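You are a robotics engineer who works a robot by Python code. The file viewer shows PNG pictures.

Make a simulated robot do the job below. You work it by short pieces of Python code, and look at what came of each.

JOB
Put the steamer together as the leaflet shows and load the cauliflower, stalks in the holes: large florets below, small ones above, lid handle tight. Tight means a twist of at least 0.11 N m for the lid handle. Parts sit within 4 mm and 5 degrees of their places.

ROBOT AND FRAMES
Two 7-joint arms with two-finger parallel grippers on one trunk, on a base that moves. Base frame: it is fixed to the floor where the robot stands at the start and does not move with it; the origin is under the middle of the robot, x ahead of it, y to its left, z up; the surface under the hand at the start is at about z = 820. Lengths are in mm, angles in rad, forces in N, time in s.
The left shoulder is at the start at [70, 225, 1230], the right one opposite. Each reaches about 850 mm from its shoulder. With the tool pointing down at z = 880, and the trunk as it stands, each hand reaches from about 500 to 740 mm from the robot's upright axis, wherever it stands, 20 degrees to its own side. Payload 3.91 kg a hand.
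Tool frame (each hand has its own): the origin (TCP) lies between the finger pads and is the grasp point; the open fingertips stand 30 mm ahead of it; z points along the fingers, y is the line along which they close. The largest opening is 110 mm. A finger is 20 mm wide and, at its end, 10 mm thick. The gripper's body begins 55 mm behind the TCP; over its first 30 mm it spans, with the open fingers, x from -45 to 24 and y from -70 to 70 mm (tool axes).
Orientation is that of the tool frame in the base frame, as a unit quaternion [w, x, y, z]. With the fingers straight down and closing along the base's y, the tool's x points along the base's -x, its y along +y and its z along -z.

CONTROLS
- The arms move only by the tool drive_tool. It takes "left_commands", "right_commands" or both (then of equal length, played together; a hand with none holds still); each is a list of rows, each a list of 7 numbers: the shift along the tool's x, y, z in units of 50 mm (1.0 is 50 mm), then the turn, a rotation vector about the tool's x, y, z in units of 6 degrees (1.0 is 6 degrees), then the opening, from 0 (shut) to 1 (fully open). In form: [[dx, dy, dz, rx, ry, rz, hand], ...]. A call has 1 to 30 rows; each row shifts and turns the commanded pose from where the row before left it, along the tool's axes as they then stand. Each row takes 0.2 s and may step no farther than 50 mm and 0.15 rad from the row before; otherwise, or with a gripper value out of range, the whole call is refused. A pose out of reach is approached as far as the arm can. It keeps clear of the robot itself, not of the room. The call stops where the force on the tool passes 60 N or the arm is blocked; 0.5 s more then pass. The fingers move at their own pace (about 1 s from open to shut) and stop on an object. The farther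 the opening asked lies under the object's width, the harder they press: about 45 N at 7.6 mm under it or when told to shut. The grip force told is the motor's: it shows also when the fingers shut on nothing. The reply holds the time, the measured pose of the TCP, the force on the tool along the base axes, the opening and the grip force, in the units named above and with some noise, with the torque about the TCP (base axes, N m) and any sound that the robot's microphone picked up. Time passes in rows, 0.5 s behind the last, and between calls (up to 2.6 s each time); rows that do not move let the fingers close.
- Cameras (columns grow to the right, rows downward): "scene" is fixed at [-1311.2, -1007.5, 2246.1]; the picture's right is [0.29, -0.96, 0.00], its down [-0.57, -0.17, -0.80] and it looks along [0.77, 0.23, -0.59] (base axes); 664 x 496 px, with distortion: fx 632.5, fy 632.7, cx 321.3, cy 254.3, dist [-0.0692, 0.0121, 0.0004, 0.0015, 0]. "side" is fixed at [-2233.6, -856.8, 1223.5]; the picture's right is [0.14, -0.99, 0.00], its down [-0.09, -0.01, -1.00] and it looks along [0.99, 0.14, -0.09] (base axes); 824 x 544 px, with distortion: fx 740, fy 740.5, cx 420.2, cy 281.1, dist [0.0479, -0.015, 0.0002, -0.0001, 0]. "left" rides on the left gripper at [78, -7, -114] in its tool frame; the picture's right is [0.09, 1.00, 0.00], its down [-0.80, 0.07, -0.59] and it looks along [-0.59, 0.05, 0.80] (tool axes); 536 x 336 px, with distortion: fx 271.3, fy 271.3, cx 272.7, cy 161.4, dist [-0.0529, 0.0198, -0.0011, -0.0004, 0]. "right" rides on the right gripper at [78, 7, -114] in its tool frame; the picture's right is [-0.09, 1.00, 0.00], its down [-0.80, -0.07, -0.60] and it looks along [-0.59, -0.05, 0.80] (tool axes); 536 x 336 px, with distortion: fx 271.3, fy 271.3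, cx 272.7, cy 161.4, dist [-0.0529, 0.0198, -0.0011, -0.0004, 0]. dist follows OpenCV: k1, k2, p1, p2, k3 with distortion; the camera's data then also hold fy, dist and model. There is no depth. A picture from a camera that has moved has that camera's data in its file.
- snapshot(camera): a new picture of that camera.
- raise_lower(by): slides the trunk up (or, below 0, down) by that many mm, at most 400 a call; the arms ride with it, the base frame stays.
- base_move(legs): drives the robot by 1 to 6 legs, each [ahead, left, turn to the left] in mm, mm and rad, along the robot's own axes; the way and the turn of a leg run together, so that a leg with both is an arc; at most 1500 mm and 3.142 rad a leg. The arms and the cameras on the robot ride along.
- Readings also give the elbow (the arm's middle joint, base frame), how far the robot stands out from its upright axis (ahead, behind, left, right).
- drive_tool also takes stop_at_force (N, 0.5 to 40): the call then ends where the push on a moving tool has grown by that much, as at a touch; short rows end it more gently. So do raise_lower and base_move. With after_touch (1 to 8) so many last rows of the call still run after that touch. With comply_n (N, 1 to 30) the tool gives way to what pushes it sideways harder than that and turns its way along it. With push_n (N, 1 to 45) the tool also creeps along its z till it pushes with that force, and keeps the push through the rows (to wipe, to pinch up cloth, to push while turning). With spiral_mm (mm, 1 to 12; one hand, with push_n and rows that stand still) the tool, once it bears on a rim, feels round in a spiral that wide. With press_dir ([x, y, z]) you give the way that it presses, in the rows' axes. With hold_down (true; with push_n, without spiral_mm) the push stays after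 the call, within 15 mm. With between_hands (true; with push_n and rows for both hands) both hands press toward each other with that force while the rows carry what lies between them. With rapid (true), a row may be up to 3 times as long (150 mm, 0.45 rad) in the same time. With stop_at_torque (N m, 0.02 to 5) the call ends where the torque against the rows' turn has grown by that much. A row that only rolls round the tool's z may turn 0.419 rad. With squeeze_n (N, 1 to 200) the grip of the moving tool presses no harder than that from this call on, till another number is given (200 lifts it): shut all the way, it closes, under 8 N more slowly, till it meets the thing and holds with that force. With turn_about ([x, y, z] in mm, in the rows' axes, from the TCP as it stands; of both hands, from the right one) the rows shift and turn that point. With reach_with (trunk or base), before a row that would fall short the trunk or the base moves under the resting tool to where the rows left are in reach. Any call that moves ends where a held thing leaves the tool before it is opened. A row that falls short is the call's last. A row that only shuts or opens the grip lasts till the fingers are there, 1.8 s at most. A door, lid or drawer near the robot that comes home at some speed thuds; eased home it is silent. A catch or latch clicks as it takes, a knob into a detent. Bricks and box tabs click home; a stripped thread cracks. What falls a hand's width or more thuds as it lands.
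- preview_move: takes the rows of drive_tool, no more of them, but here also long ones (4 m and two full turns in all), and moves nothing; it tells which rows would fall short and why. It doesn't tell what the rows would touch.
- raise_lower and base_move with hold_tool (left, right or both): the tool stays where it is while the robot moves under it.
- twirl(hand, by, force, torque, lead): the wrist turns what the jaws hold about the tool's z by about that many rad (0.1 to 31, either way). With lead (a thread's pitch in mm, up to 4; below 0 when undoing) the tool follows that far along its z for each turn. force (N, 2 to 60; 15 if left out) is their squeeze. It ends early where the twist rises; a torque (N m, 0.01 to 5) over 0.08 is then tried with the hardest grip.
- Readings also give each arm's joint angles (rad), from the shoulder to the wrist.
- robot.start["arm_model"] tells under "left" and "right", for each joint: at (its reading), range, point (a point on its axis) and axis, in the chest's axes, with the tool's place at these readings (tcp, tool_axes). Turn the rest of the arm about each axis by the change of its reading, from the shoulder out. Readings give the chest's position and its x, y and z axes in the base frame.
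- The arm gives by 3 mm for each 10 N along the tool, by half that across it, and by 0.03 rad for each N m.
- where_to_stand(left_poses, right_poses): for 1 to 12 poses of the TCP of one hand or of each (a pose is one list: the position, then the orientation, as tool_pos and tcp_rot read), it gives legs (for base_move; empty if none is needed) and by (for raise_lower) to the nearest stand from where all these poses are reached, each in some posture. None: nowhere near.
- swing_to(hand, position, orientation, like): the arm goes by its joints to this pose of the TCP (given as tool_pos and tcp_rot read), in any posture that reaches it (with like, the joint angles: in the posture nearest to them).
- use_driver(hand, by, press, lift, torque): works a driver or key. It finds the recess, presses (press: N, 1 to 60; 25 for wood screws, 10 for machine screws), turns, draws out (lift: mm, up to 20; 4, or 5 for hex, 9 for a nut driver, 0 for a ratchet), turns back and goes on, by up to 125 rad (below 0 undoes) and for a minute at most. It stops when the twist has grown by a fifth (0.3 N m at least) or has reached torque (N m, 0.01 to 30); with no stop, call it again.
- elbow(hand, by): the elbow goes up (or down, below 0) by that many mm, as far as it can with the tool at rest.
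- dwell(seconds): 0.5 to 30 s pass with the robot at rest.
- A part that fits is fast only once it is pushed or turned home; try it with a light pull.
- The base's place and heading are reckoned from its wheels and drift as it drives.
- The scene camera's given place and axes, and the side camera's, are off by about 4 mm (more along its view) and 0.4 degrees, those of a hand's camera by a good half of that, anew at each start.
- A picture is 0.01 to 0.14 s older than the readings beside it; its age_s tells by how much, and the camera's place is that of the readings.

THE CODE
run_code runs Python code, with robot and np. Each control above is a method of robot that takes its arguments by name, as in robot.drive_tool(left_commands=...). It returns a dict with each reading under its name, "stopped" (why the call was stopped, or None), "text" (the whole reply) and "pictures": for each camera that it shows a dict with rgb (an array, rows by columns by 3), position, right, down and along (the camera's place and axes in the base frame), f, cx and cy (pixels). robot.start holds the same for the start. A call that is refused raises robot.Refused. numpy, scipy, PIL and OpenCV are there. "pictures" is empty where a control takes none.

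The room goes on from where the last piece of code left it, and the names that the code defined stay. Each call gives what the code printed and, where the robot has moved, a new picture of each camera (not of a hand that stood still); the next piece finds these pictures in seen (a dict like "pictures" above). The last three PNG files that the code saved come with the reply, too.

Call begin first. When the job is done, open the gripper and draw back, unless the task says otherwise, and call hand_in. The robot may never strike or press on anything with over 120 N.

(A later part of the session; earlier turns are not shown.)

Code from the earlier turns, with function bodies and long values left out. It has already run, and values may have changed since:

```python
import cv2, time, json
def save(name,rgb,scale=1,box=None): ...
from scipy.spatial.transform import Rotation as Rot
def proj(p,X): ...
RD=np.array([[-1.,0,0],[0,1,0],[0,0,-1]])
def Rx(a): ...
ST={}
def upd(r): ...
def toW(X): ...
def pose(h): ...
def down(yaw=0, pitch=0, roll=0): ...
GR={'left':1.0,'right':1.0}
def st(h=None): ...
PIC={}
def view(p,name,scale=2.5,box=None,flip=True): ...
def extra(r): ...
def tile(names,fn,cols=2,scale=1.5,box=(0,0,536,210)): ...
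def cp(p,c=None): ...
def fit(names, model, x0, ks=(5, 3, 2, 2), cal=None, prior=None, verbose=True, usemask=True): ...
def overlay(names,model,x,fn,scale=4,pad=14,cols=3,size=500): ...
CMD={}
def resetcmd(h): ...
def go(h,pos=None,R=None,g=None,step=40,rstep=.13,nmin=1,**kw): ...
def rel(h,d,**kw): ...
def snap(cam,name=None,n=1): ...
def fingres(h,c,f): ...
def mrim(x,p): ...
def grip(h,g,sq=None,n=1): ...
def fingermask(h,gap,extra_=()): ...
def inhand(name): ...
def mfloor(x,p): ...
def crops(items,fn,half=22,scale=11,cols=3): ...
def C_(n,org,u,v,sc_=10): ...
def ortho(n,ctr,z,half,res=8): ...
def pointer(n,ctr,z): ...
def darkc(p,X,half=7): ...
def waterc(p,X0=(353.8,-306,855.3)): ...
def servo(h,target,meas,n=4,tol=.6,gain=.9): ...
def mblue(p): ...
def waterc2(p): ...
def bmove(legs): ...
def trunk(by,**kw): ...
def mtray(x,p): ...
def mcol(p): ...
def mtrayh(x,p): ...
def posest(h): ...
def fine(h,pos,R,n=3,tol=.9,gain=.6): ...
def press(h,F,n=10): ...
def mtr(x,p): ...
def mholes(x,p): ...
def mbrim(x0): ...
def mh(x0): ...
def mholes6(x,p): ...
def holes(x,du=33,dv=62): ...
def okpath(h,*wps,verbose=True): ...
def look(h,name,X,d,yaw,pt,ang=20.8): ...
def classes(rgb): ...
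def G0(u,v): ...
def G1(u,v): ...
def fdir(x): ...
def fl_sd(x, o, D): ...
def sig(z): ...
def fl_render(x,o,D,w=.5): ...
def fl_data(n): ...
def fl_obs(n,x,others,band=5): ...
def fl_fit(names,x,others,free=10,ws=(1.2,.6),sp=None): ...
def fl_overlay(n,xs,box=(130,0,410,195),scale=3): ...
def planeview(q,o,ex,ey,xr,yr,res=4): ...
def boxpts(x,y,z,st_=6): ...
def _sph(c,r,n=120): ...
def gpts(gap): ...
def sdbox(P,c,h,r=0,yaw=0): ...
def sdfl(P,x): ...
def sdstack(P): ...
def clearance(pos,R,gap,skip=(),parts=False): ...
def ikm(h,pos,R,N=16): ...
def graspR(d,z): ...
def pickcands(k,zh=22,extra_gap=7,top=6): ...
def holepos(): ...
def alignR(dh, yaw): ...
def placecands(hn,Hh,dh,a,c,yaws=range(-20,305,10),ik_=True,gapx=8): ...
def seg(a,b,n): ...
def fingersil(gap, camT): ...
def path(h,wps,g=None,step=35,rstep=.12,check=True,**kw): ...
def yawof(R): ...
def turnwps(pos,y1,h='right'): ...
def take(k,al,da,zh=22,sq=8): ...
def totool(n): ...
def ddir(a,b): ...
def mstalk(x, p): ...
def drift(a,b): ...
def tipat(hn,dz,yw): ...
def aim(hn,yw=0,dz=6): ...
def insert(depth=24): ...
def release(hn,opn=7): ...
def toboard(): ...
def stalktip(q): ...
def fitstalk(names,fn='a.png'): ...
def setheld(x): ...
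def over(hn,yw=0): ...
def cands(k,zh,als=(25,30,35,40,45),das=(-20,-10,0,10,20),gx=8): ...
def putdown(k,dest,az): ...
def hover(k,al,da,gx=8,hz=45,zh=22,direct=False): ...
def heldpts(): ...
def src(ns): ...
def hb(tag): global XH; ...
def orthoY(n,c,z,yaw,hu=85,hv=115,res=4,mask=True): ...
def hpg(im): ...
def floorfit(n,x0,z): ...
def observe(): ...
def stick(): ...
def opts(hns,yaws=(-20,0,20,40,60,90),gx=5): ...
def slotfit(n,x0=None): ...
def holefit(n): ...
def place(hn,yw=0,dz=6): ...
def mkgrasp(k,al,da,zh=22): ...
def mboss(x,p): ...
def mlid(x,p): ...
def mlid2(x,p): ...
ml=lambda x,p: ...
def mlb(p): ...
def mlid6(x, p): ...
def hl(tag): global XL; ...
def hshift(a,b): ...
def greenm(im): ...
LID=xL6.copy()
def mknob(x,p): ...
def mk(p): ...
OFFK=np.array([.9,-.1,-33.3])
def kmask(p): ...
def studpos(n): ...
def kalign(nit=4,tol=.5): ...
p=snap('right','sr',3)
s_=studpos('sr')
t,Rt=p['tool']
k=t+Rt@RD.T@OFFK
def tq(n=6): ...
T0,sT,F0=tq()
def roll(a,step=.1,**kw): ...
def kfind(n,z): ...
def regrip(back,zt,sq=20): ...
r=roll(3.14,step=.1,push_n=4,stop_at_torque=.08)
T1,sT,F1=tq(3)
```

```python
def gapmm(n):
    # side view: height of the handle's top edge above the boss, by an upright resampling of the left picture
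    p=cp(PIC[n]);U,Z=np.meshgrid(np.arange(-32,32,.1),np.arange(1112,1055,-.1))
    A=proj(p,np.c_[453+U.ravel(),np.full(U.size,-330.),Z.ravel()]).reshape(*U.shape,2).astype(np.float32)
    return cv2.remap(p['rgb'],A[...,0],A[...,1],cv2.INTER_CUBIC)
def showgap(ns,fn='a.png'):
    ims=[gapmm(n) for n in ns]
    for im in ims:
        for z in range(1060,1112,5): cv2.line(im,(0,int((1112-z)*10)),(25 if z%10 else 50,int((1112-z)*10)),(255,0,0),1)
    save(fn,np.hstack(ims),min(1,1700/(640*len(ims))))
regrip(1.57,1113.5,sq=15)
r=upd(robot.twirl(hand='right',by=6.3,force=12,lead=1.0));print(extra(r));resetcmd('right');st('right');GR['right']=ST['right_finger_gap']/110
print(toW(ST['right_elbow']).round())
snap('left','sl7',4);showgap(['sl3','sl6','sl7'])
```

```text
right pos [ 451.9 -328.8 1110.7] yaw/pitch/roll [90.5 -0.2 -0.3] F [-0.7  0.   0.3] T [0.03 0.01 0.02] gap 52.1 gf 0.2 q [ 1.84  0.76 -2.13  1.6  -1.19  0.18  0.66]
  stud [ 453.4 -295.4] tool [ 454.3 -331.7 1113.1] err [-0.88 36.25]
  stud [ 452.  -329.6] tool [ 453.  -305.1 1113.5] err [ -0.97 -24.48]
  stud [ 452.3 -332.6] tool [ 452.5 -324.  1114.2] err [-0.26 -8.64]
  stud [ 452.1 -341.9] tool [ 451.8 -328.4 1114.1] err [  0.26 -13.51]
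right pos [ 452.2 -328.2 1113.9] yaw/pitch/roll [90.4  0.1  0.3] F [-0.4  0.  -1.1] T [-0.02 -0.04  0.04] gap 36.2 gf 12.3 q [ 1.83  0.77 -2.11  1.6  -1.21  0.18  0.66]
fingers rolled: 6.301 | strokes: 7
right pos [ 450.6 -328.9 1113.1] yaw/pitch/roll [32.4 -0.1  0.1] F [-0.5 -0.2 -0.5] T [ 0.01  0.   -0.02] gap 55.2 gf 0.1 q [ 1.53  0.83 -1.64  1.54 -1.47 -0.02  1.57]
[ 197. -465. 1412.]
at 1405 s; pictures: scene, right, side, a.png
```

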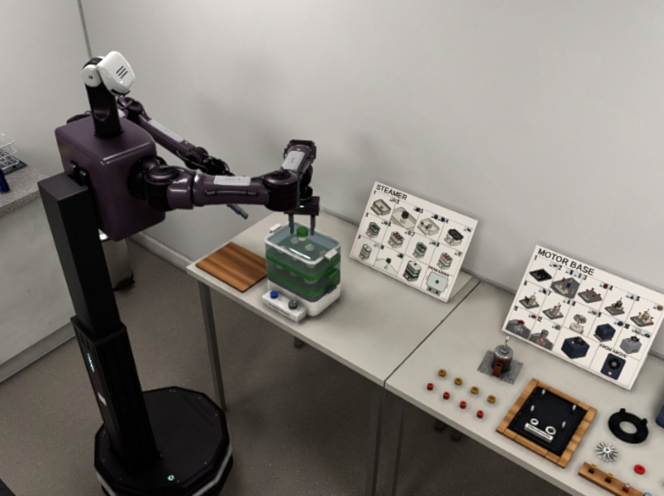

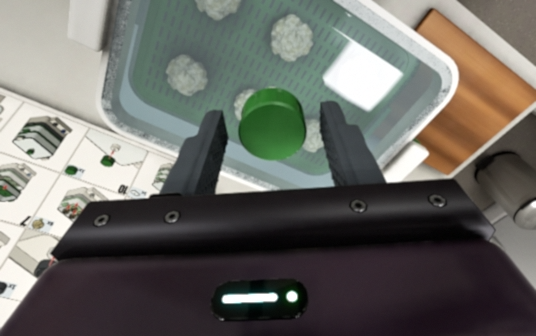

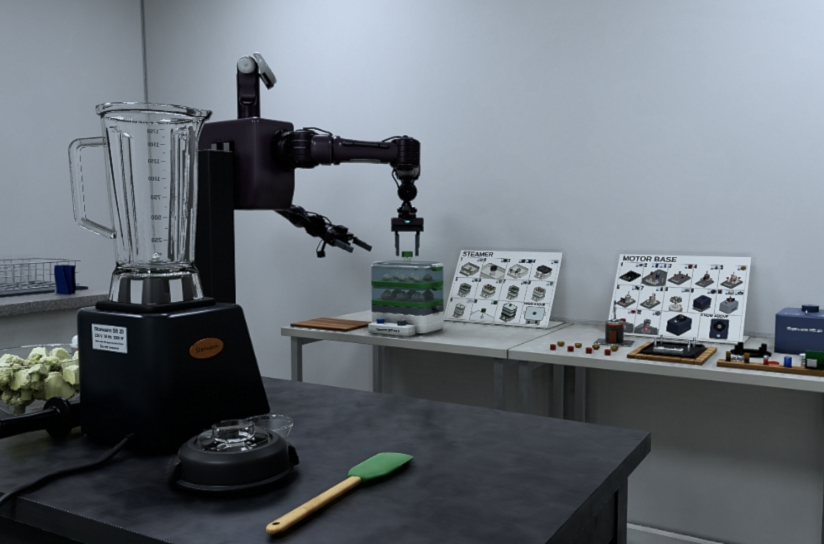

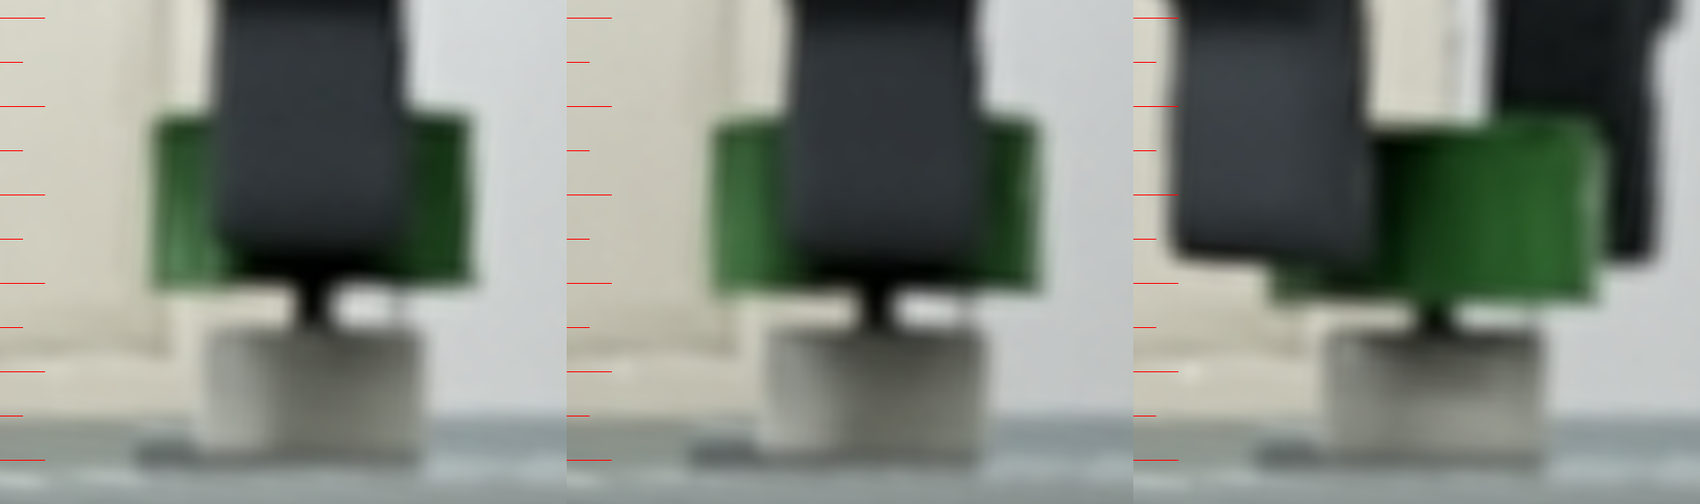

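```python
def kcentre(ztop,zt,nit=4):
    for i in range(nit):
        p=snap('right','kc',3);p['mask']=fingermask('right',p['gap']);t=p['tool'][0]
        s_=fit(['kc'],lambda x,p:mknob([x[0],x[1],ztop,ztop-18.4,19],p),t[:2],ks=(5,3,1.5),prior=[5,5],verbose=False)
        e=s_-t[:2];print('  handle',s_.round(1),'tool',t.round(1),'err',e.round(2))
        if np.linalg.norm(e)>4: raise RuntimeError('implausible')
        if (np.linalg.norm(e)<.6 and abs(zt-t[2])<1.2) or i==nit-1: break
        rel('right',(*(e*.7),(zt-t[2])*.7))
    return s_
s_=kcentre(1098.2,1111.5)
overlay(['kc'],mknob,[*s_,1098.2,1079.8,19],'b.png',pad=25)
r=upd(robot.twirl(hand='right',by=15.7,force=12,lead=1.0));print(extra(r));resetcmd('right');st('right');GR['right']=ST['right_finger_gap']/110
snap('left','sl8',4);showgap(['sl7','sl8'])
```

```text
handle [ 450.7 -328.8] tool [ 451.1 -328.8 1112.7] err [-0.4  -0.04]
fingers rolled: 4.817 | strokes: 8 | stopped: the arm has no room for the strokes
right pos [ 450.9 -329.8 1111.1] yaw/pitch/roll [-51.5  -0.3  -0.1] F [0.3 1.2 0.3] T [ 0.02 -0.01  0.04] gap 36.9 gf 10.7 q [ 1.5   0.83 -1.61  1.52 -1.47 -0.04  3.02]
at 1461 s; pictures: scene, right, side, b.png, a.png
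```

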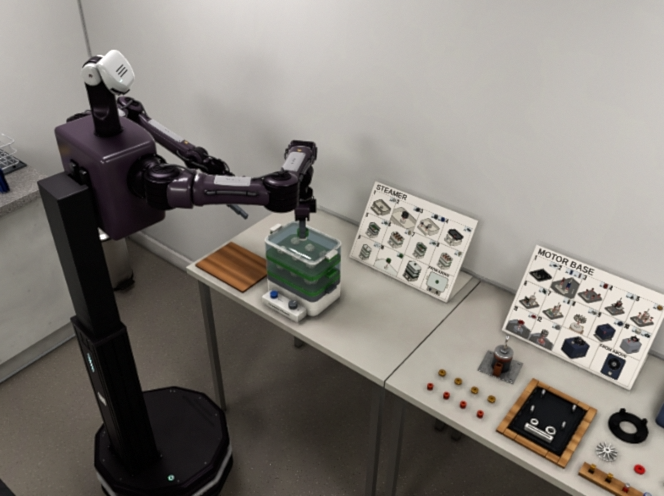

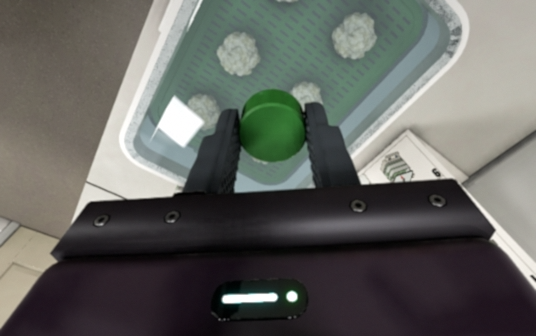

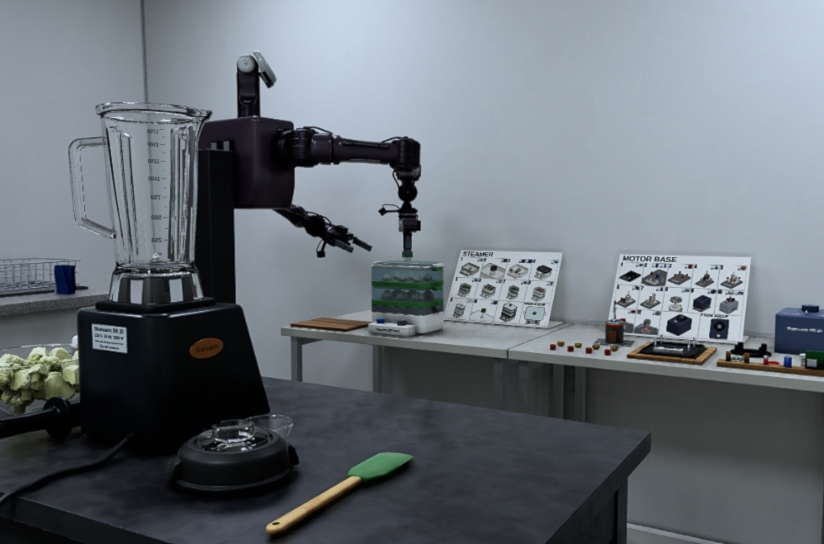

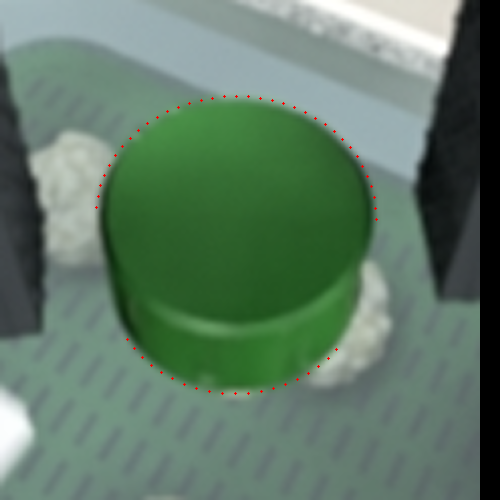

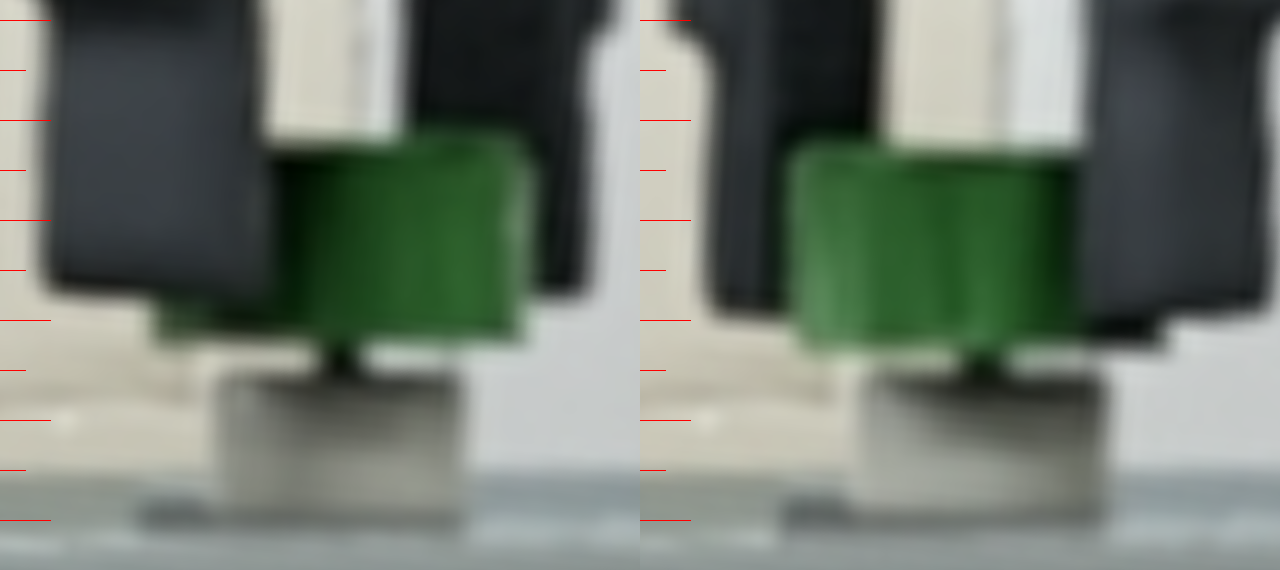

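```python
TURN=14.85
def stroke(a,step=.07,lead=1.,**kw):
    global TURN
    n=int(np.ceil(abs(a)/step));rows=[[0,0,float(lead*a/n/2/np.pi/50),0,0,float(np.degrees(a/n)/6),0.]]*n
    R0=pose('right')[1];tot=0
    for i in range(0,n,30):
        r=upd(robot.drive_tool(right_commands=rows[i:i+30],**kw));x=extra(r)
        if x: print('  >>',x)
        R1=pose('right')[1];tot+=Rot.from_matrix(R0.T@R1).as_rotvec()[2];R0=R1
        print('   turned',round(tot,2),'Tz',toW(ST['right_torque']).round(2),'F',toW(ST['right_wrist_force']).round(1))
        if r['stopped']: break
    TURN+=tot;resetcmd('right');st('right');return r
def ztop(): return 1100.6-TURN/2/np.pi
def back(yaw=200,sq=9):
    grip('right',52/110);upd(robot.dwell(seconds=.5));resetcmd('right')
    y=yawof(pose('right')[1]);y=y-360 if y>260 else y
    roll(-np.radians(yaw-y),step=.22);go('right',CMD['right'][0],down(yaw))
    s_=kcentre(ztop(),ztop()+13.5)
    grip('right',0,sq);upd(robot.dwell(seconds=1.2));st('right');return s_
back()
r=stroke(np.radians(205),stop_at_torque=.06)
snap('left','sl9',4);showgap(['sl8','sl9'])
```

```text
right pos [ 452.  -328.7 1110. ] yaw/pitch/roll [-159.9    0.1   -0.3] F [-0.7 -0.3  0.2] T [-0.01 -0.02 -0.01] gap 52.1 gf 0.0 q [ 1.91  0.74 -2.21  1.61 -1.15  0.23 -1.22]
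  handle [ 454.7 -330.2] tool [ 452.5 -329.4 1110.3] err [ 2.22 -0.74]
  handle [ 454.3 -330.8] tool [ 453.7 -329.9 1111.6] err [ 0.51 -0.97]
  handle [ 454.5 -331.1] tool [ 453.8 -331.1 1111.1] err [0.64 0.04]
  handle [ 452.9 -329.3] tool [ 454.  -329.4 1113.1] err [-1.04  0.09]
right pos [ 454.1 -329.5 1114.1] yaw/pitch/roll [-160.2   -0.     0.2] F [ 0.3  0.9 -0.3] T [-0.03 -0.02  0.02] gap 37.1 gf 9.4 q [ 1.91  0.74 -2.21  1.61 -1.16  0.23 -1.22]
   turned 2.06 Tz [-0.03  0.01  0.02] F [-2.  -0.7 -0.3]
   turned 3.57 Tz [0.02 0.02 0.  ] F [-0.5  1.6 -0.3]
right pos [ 453.1 -331.  1111.7] yaw/pitch/roll [-5.  -0.1 -0. ] F [-0.5  1.6 -0.3] T [0.02 0.02 0.  ] gap 37.1 gf 9.1 q [ 1.77  0.79 -1.99  1.57 -1.29  0.13  2.28]
at 1484 s; pictures: scene, right, side, a.png
```

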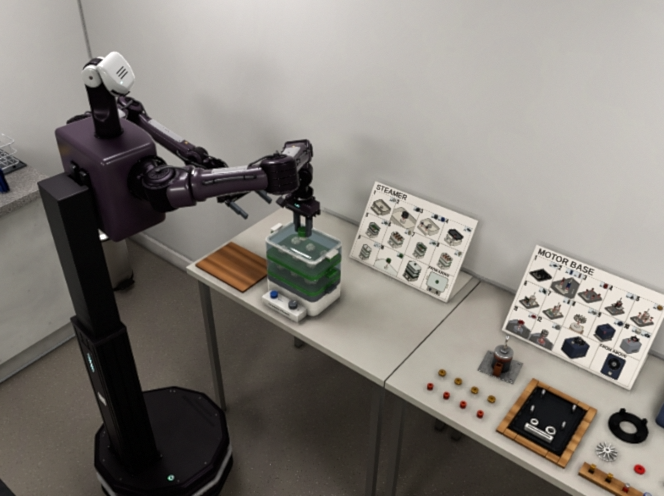

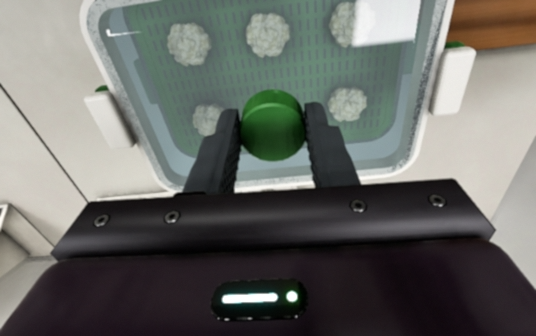

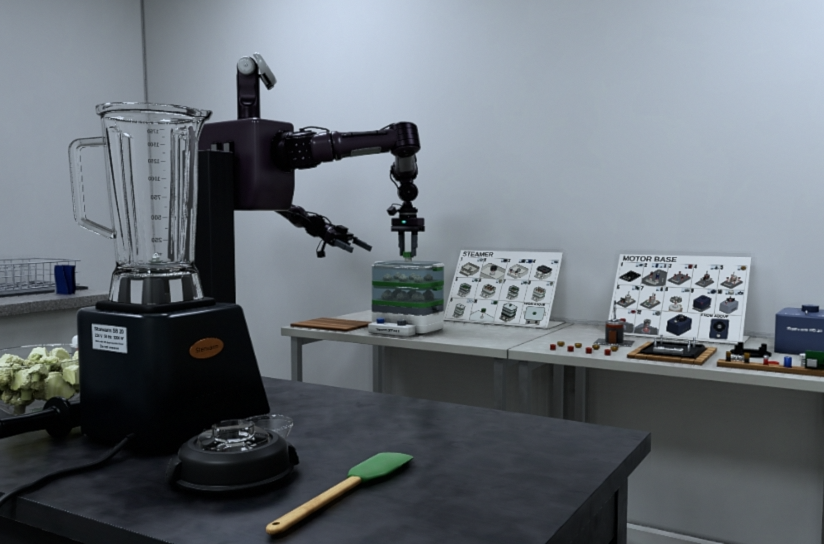

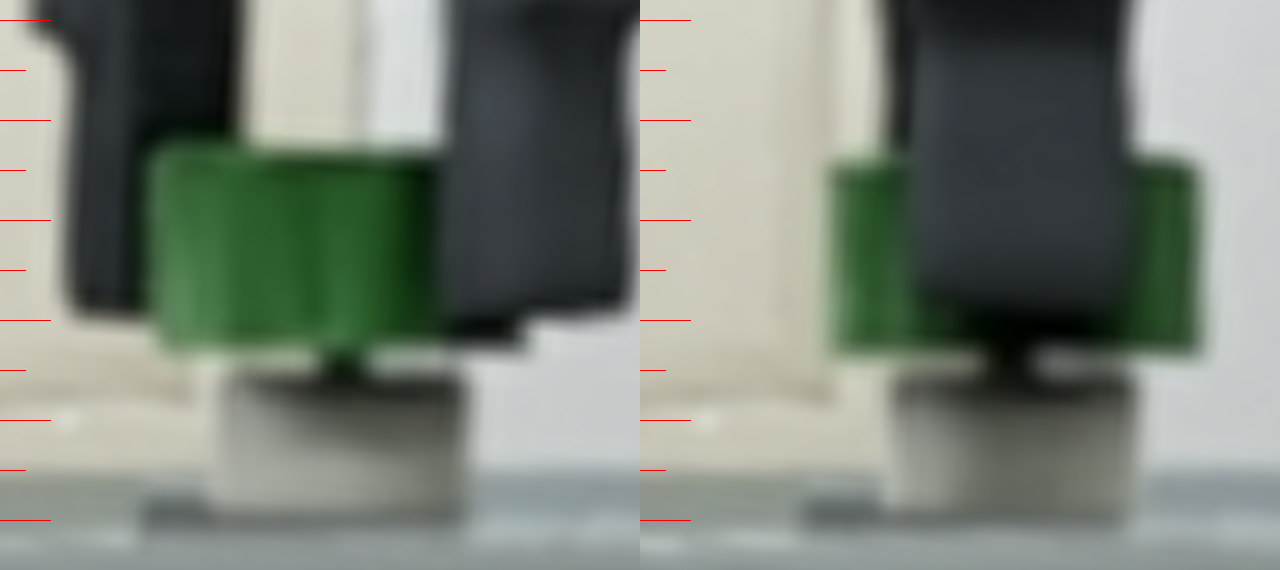

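```python
def ztop(): return 1098.3-TURN/2/np.pi
def back(yaw=200,sq=9):
    grip('right',52/110);upd(robot.dwell(seconds=.5));resetcmd('right')
    y=yawof(pose('right')[1]);y=y-360 if y>260 else y
    roll(-np.radians(yaw-y),step=.22);go('right',CMD['right'][0],down(yaw))
    s_=kcentre(ztop(),ztop()+15)
    grip('right',0,sq);upd(robot.dwell(seconds=1.2));st('right');return s_
ns=[]
for j in range(2):
    back()
    r=stroke(np.radians(205),stop_at_torque=.06)
    n='sm%d'%j;snap('left',n,4);ns.append(n)
    if r['stopped']: break
print(TURN/2/np.pi);showgap(['sl9']+ns)
```

```text
right pos [ 452.6 -331.  1112.6] yaw/pitch/roll [-160.3   -0.     0. ] F [ 0.4 -0.3  0.8] T [-0.   -0.02  0.01] gap 51.9 gf 0.0 q [ 1.89  0.74 -2.19  1.6  -1.17  0.22 -1.23]
  handle [ 454.9 -330.3] tool [ 454.  -330.1 1111.7] err [ 0.93 -0.21]
  handle [ 454.9 -330.7] tool [ 454.  -330.8 1111. ] err [0.88 0.09]
  handle [ 455.7 -330.5] tool [ 454.7 -331.4 1109.7] err [1.02 0.88]
  handle [ 456.6 -330.9] tool [ 457.  -331.1 1110.5] err [-0.4  0.2]
right pos [ 455.4 -330.9 1111.6] yaw/pitch/roll [-159.5    0.1    0.2] F [0.9 0.8 0.2] T [ 0.01 -0.02  0.  ] gap 37.4 gf 12.6 q [ 1.89  0.74 -2.19  1.59 -1.17  0.22 -1.24]
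   turned 2.06 Tz [-0.03  0.14  0.03] F [-1.6 -0.2 -0.9]
   turned 3.58 Tz [ 0.02  0.01 -0.01] F [-0.5 -0.2  0.6]
right pos [ 455.6 -329.8 1110.9] yaw/pitch/roll [-4.8 -0.2 -0.3] F [-0.5 -0.2  0.6] T [ 0.02  0.01 -0.01] gap 37.4 gf 12.3 q [ 1.78  0.78 -2.    1.57 -1.28  0.14  2.29]
right pos [ 454.9 -330.2 1109.8] yaw/pitch/roll [-159.5    0.1    0.1] F [-0.6  0.3 -0.5] T [-0.03  0.02 -0.01] gap 51.9 gf 0.0 q [ 1.91  0.73 -2.21  1.6  -1.15  0.23 -1.23]
  handle [ 456.5 -330.1] tool [ 455.6 -331.1 1110. ] err [0.93 0.98]
  handle [ 457.3 -329.4] tool [ 457.  -330.9 1110.5] err [0.31 1.48]
  handle [ 456.1 -328.8] tool [ 455.9 -328.2 1110. ] err [ 0.28 -0.59]
  handle [ 456.2 -329.6] tool [ 456.5 -329.2 1110.4] err [-0.25 -0.4 ]
right pos [ 456.7 -329.3 1111. ] yaw/pitch/roll [-160.3   -0.2   -0. ] F [-0.8 -0.7  0.1] T [ 0.   -0.01  0.03] gap 37.0 gf 8.7 q [ 1.9   0.73 -2.21  1.59 -1.15  0.23 -1.22]
   turned 2.06 Tz [-0.01  0.03  0.01] F [ 0.  -0.5  1.1]
  >> stopped in row 12 (right hand): the torque grew by the amount asked; the commanded pose is now the measured one
   turned 2.81 Tz [-0.09 -0.01 -0.06] F [-1.8 -1.2 -1.3]
right pos [ 455.6 -328.  1110.8] yaw/pitch/roll [38.6  0.   0.1] F [-1.8 -1.2 -1.3] T [-0.09 -0.01 -0.06] gap 37.0 gf 8.7 q [ 1.78  0.78 -2.01  1.56 -1.28  0.15  1.53]
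3.9497572827170524
at 1525 s; pictures: scene, right, side, a.png
```

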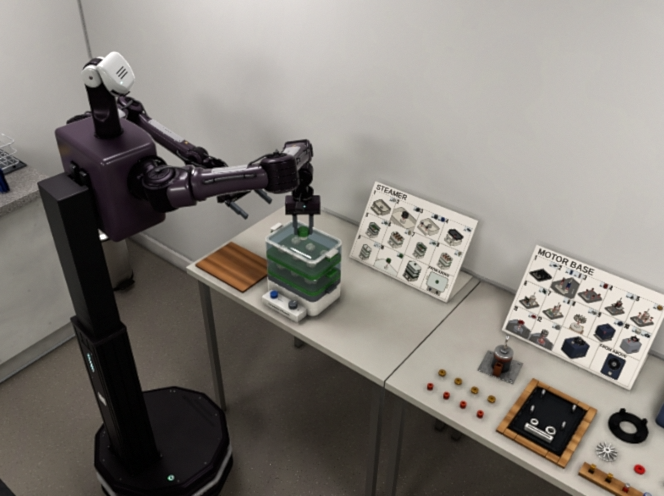

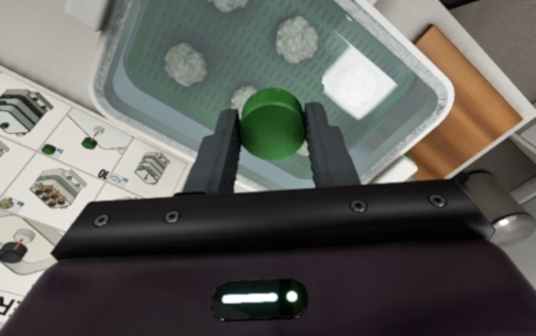

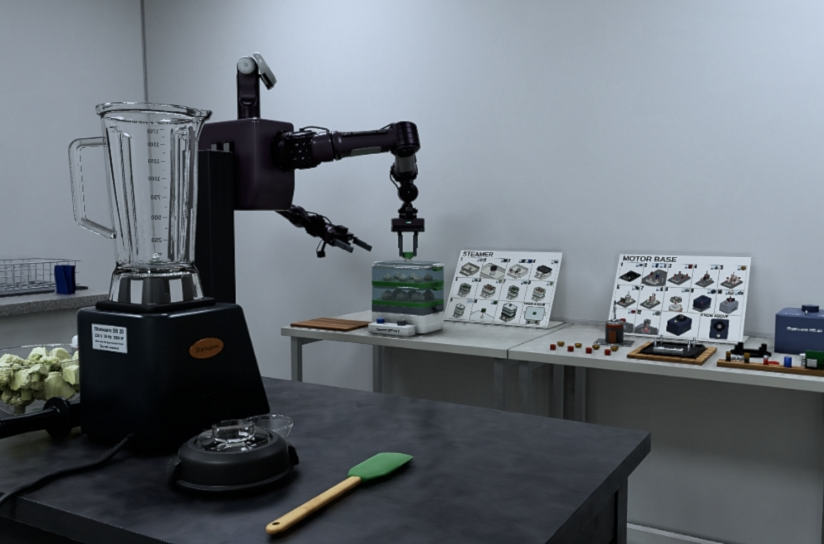

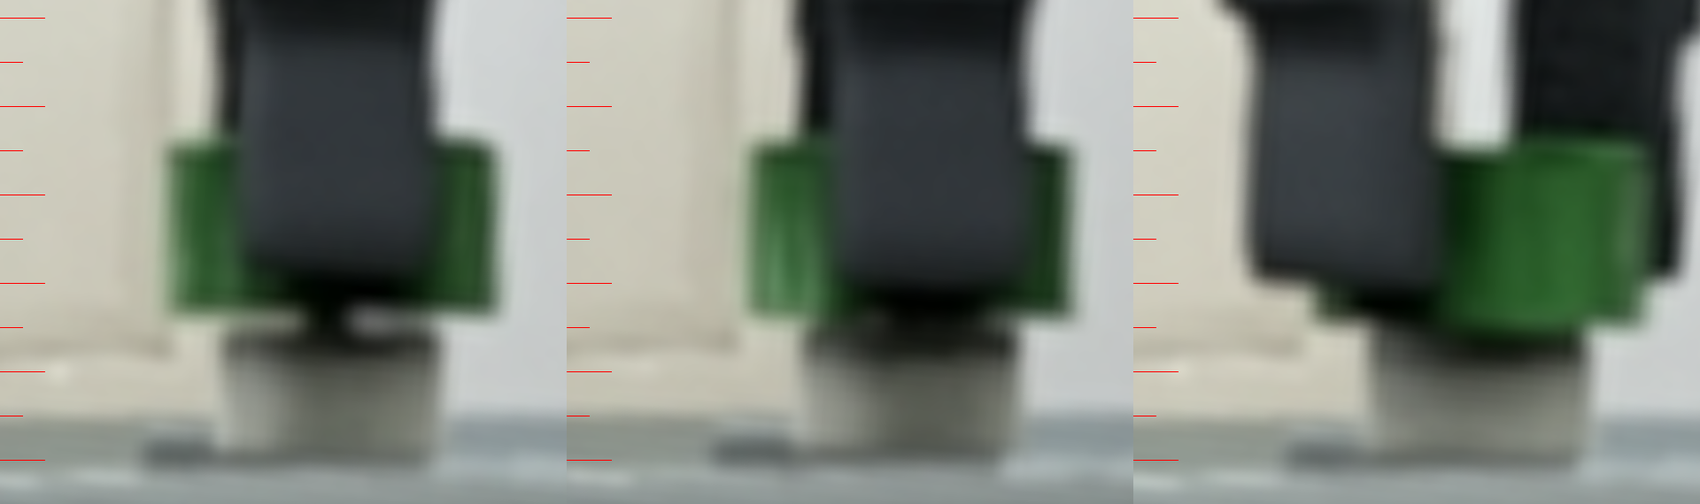

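```python
grip('right',0,20)
def tz(n=4):
    T,s_,F=tq(n);return T[2],T,F
a0=0;print('start',*[np.round(x,3) for x in tz(5)])
Rs=posest('right')[1]
for i in range(14):
    r=upd(robot.drive_tool(right_commands=[[0,0,0,0,0,float(np.degrees(.01)/6),0.]]*3))
    z,T,F=tz(4);a=Rot.from_matrix(Rs.T@pose('right')[1]).as_rotvec()[2]
    print(i,round(a,3),'Tz',round(z,3),T[:2].round(2),F.round(1),extra(r))
    if z>.075 or r['stopped']: break
resetcmd('right');st('right')
```

```text
start -0.032 [-0.03   0.02  -0.032] [-2.05   0.302 -0.06 ]
0 0.023 Tz 0.065 [-0.03 -0.03] [-1.7 -1.2  0.1] 
1 0.055 Tz 0.098 [-0.03 -0.01] [-2.  -0.3  0.2] 
right pos [ 455.6 -328.  1110.9] yaw/pitch/roll [35.4 -0.3  0.3] F [-1.1 -0.2  0.2] T [-0.02 -0.05  0.1 ] gap 36.5 gf 16.8 q [ 1.77  0.78 -2.    1.56 -1.28  0.14  1.58]
at 1534 s; pictures: scene, right, side
```

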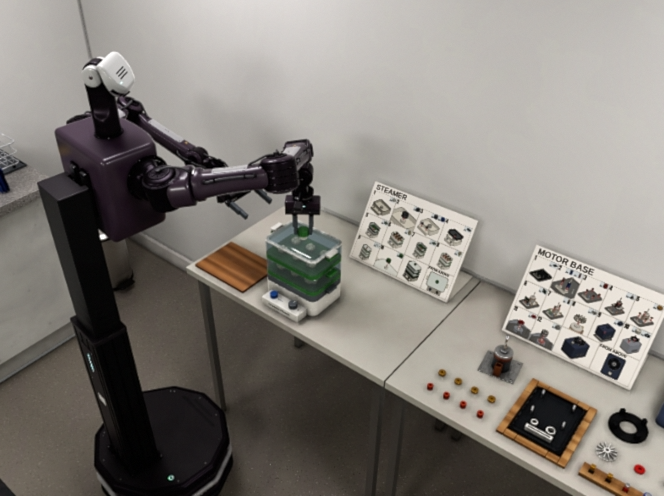

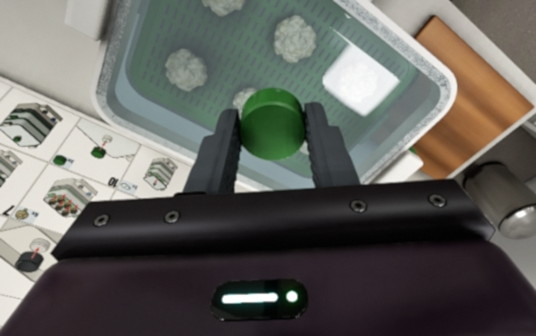

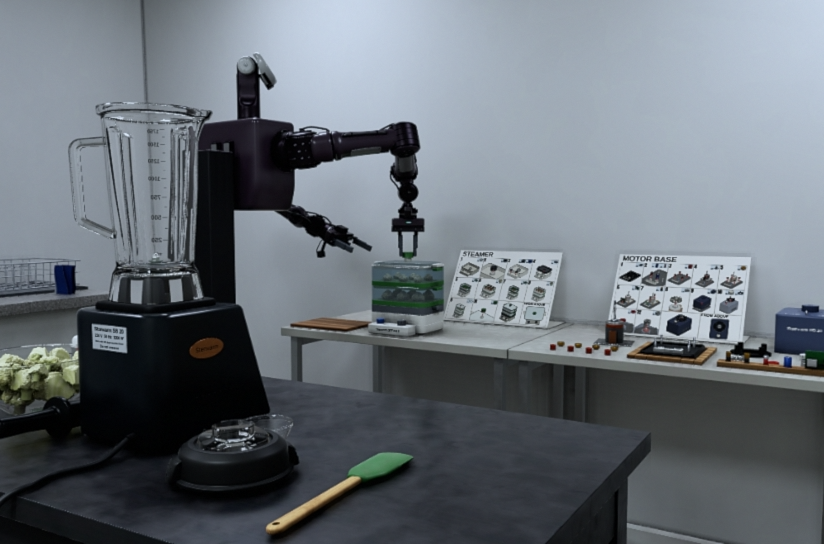

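```python
def layers(n='ly'):
    p=snap('right',n,3);kmask(p)
    xl_=fit([n],lambda x,p:mlid2([x[0],x[1],LID[2]-23.5,x[2]],p),[p['tool'][0][0],p['tool'][0][1],-2],ks=(6,3,1.5),prior=[3,3,5],verbose=False)
    xb_,s_=floorfit(n,[xl_[0]-1,xl_[1],xl_[2]+.4],995.6)
    return xl_.round(2),xb_.round(2),round(s_,2)
print(layers())
for i in range(12):
    r=upd(robot.drive_tool(right_commands=[[0,0,0,0,0,float(np.degrees(.008)/6),0.]]*2))
    z,T,F=tz(6);a=Rot.from_matrix(Rs.T@pose('right')[1]).as_rotvec()[2]
    print(i,round(a,3),'Tz',round(z,3),T[:2].round(2),F.round(1),extra(r),layers() if i%2 else '')
    if z>.15 or r['stopped']: break
resetcmd('right');st('right');print(layers())
```

```text
(array([ 457.79, -327.  ,   -0.71]), array([ 456.18, -328.41,   -1.55]), np.float64(0.76))
0 0.069 Tz 0.08 [-0.04  0.01] [-0.8 -1.7  0.1]  
1 0.091 Tz 0.13 [-0.05  0.02] [-2.  -0.6  0. ]  (array([ 456.95, -326.32,   -1.36]), array([ 455.73, -327.96,   -1.63]), np.float64(0.77))
2 0.104 Tz 0.103 [-0.05 -0.01] [-1.3 -1.7  0.4]  
3 0.12 Tz 0.118 [-0.04  0.02] [-1.9  0.  -0. ]  (array([ 457.36, -325.98,   -1.27]), array([ 456.38, -327.64,   -1.61]), np.float64(0.78))
4 0.134 Tz 0.163 [-0.04  0.01] [-2.4 -0.1 -0.4]  
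right pos [ 455.6 -327.8 1112.4] yaw/pitch/roll [30.9 -0.1  0.2] F [-2.9 -0.6 -0.8] T [-0.01 -0.    0.17] gap 36.5 gf 17.0 q [ 1.76  0.78 -1.98  1.56 -1.29  0.14  1.66]
(array([ 457.48, -326.85,   -1.34]), array([ 456.29, -328.49,   -1.75]), np.float64(0.8))
at 1552 s; pictures: scene, right, side
```

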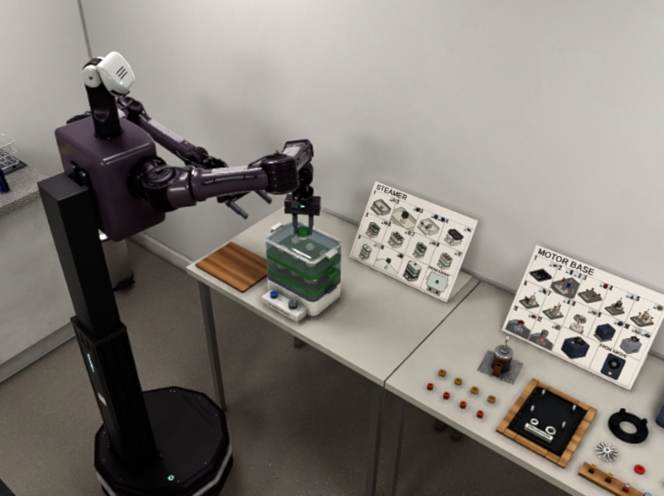

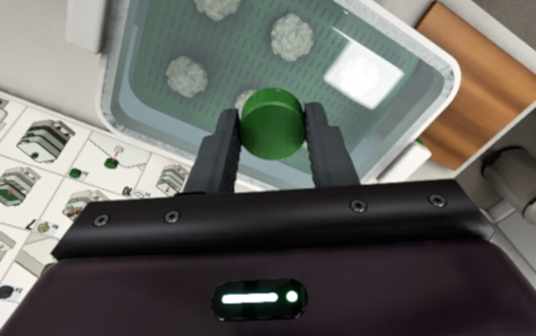

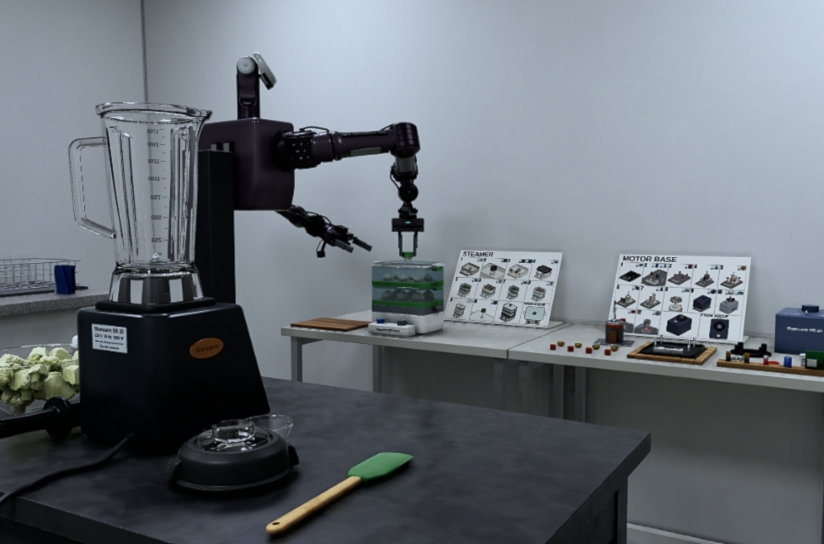

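```python
z,T,F=tz(8);print('hold',T.round(3),F.round(1))
r=upd(robot.drive_tool(right_commands=[[0,0,0,0,0,float(np.degrees(.007)/6),0.]]*2));print(extra(r))
z,T,F=tz(10);print('hold',T.round(3),F.round(1));resetcmd('right')
grip('right',54/110);upd(robot.dwell(seconds=.6))
z,T,F=tz(8);print('zero',T.round(3),F.round(1));resetcmd('right')
rel('right',(0,0,35),step=8);st('right')
snap('left','sn0',5);showgap(['sl3','sn0'])
snap('side','sd2',6);save('c.png',np.hstack([PIC['sd']['rgb'][240:345,355:460],PIC['sd2']['rgb'][240:345,355:460]]),8)
view(PIC['sn0'],'b.png',6,box=(170,0,380,130))
```

```text
hold [-0.039  0.022  0.135] [-1.9 -0.2 -0.1]

hold [0.014 0.04  0.111] [-2.5 -0.   0.1]
zero [-0.008  0.012  0.002] [-0.3  0.2 -0. ]
right pos [ 457.2 -328.9 1144.7] yaw/pitch/roll [29.9 -0.3  0.4] F [ 0.6  1.1 -0.1] T [ 0.02 -0.    0.01] gap 53.8 gf 0.0 q [ 1.88  0.77 -2.04  1.58 -1.32  0.22  1.69]
at 1569 s; pictures: scene, right, side, a.png, c.png, b.png
```

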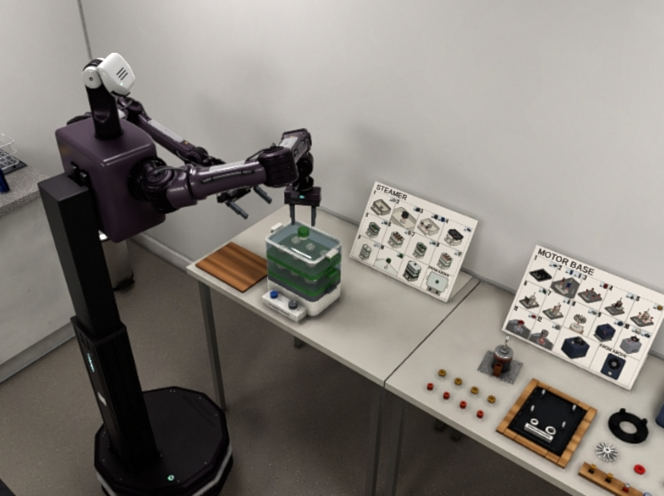

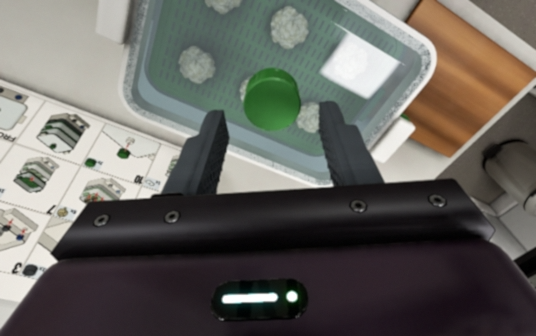

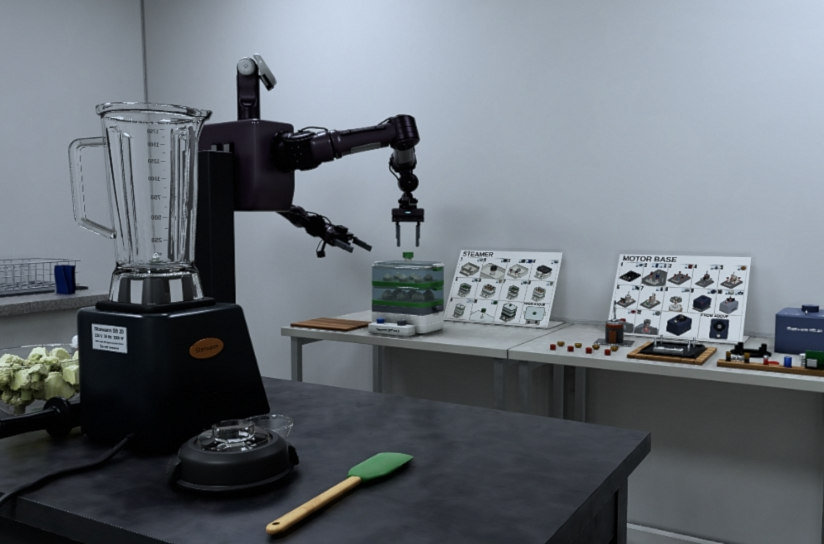

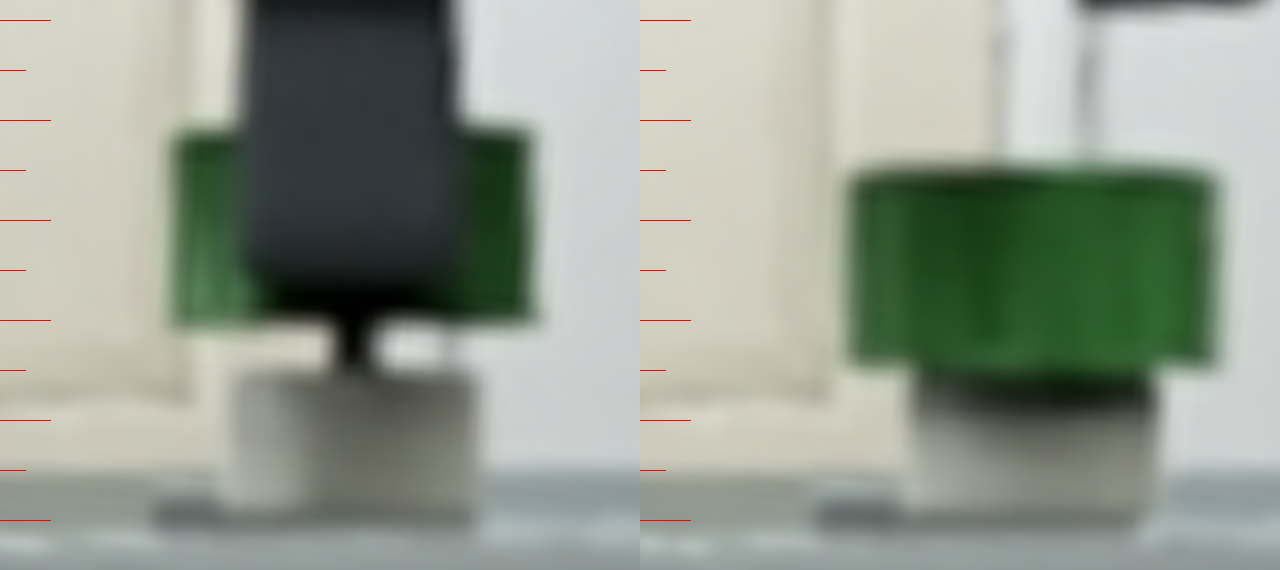

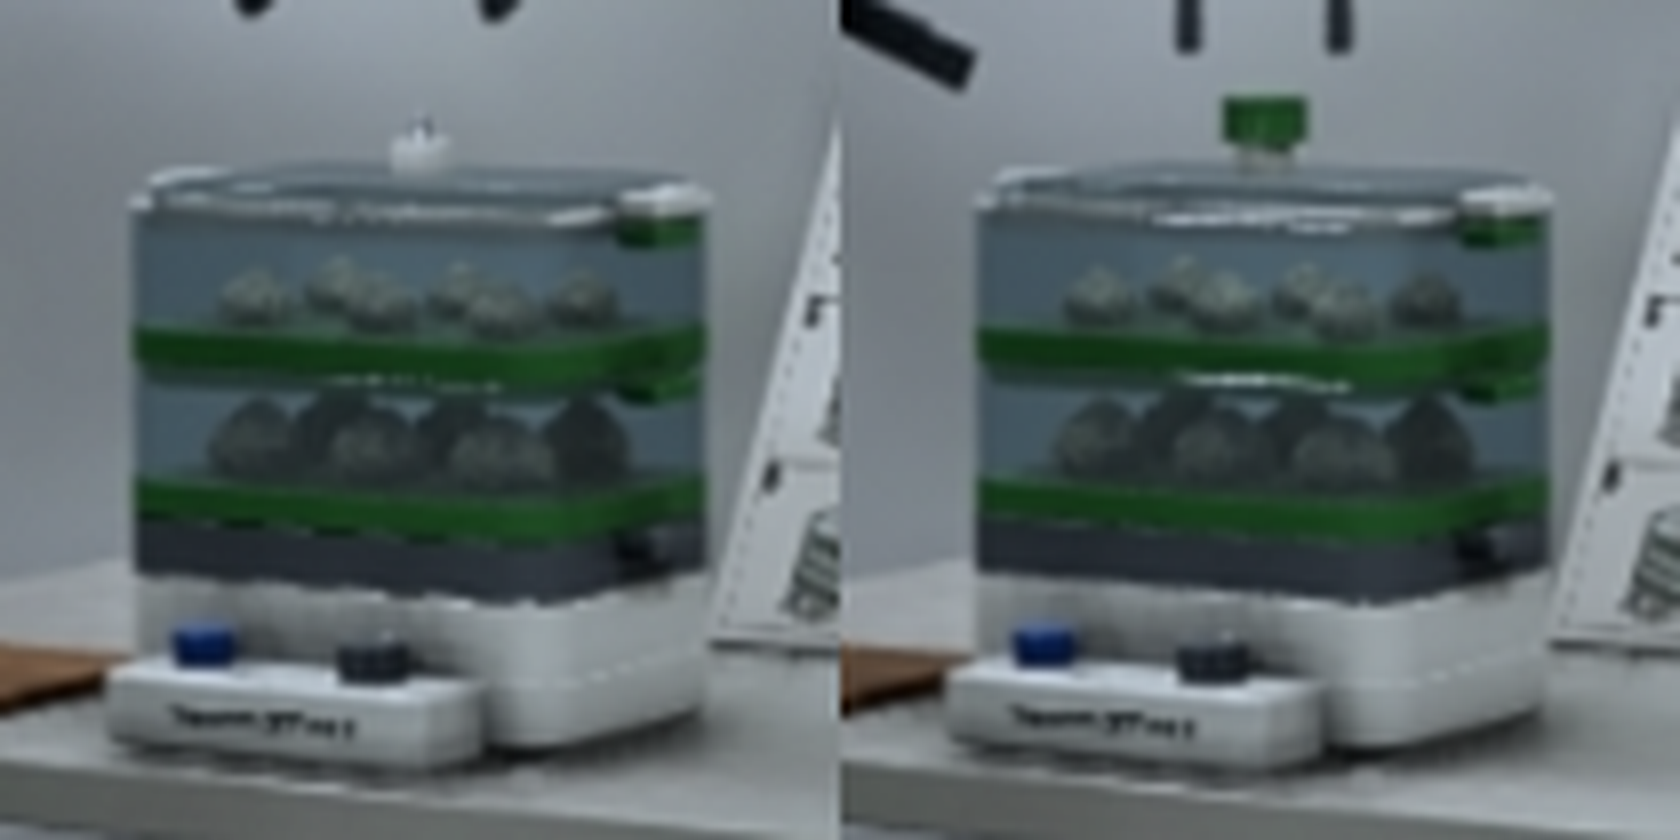

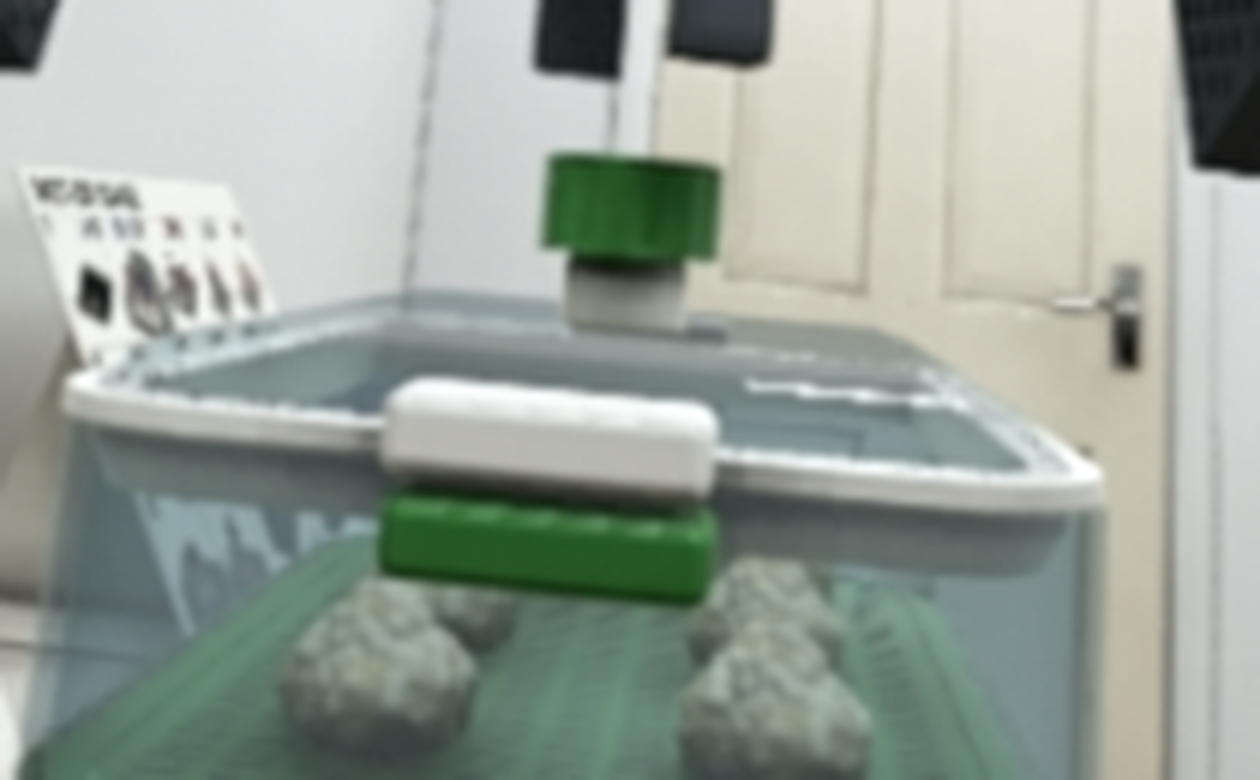

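```python
path('left',[((470,40,1190),down(-90,72))],step=25)
ns=[]
for i,(pos,R) in enumerate([((440,-329,1170),down(0)),((350,-329,1150),down(0,-8)),((345,-329,1140),down(90)),((452,-329,1175),down(90))]):
    if okpath('right',(pos,R)):
        go('right',pos,R,g=1.);upd(robot.dwell(seconds=.8));n='f%d'%i;snap('right',n,4);PIC[n]['mask']=fingermask('right',110);ns.append(n)
tile(ns,'a.png')
tile(['h6','h4'],'b.png',scale=3.5,box=(260,0,400,140))
```

```text
at 1583 s; pictures: scene, right, left, side, a.png, b.png
```

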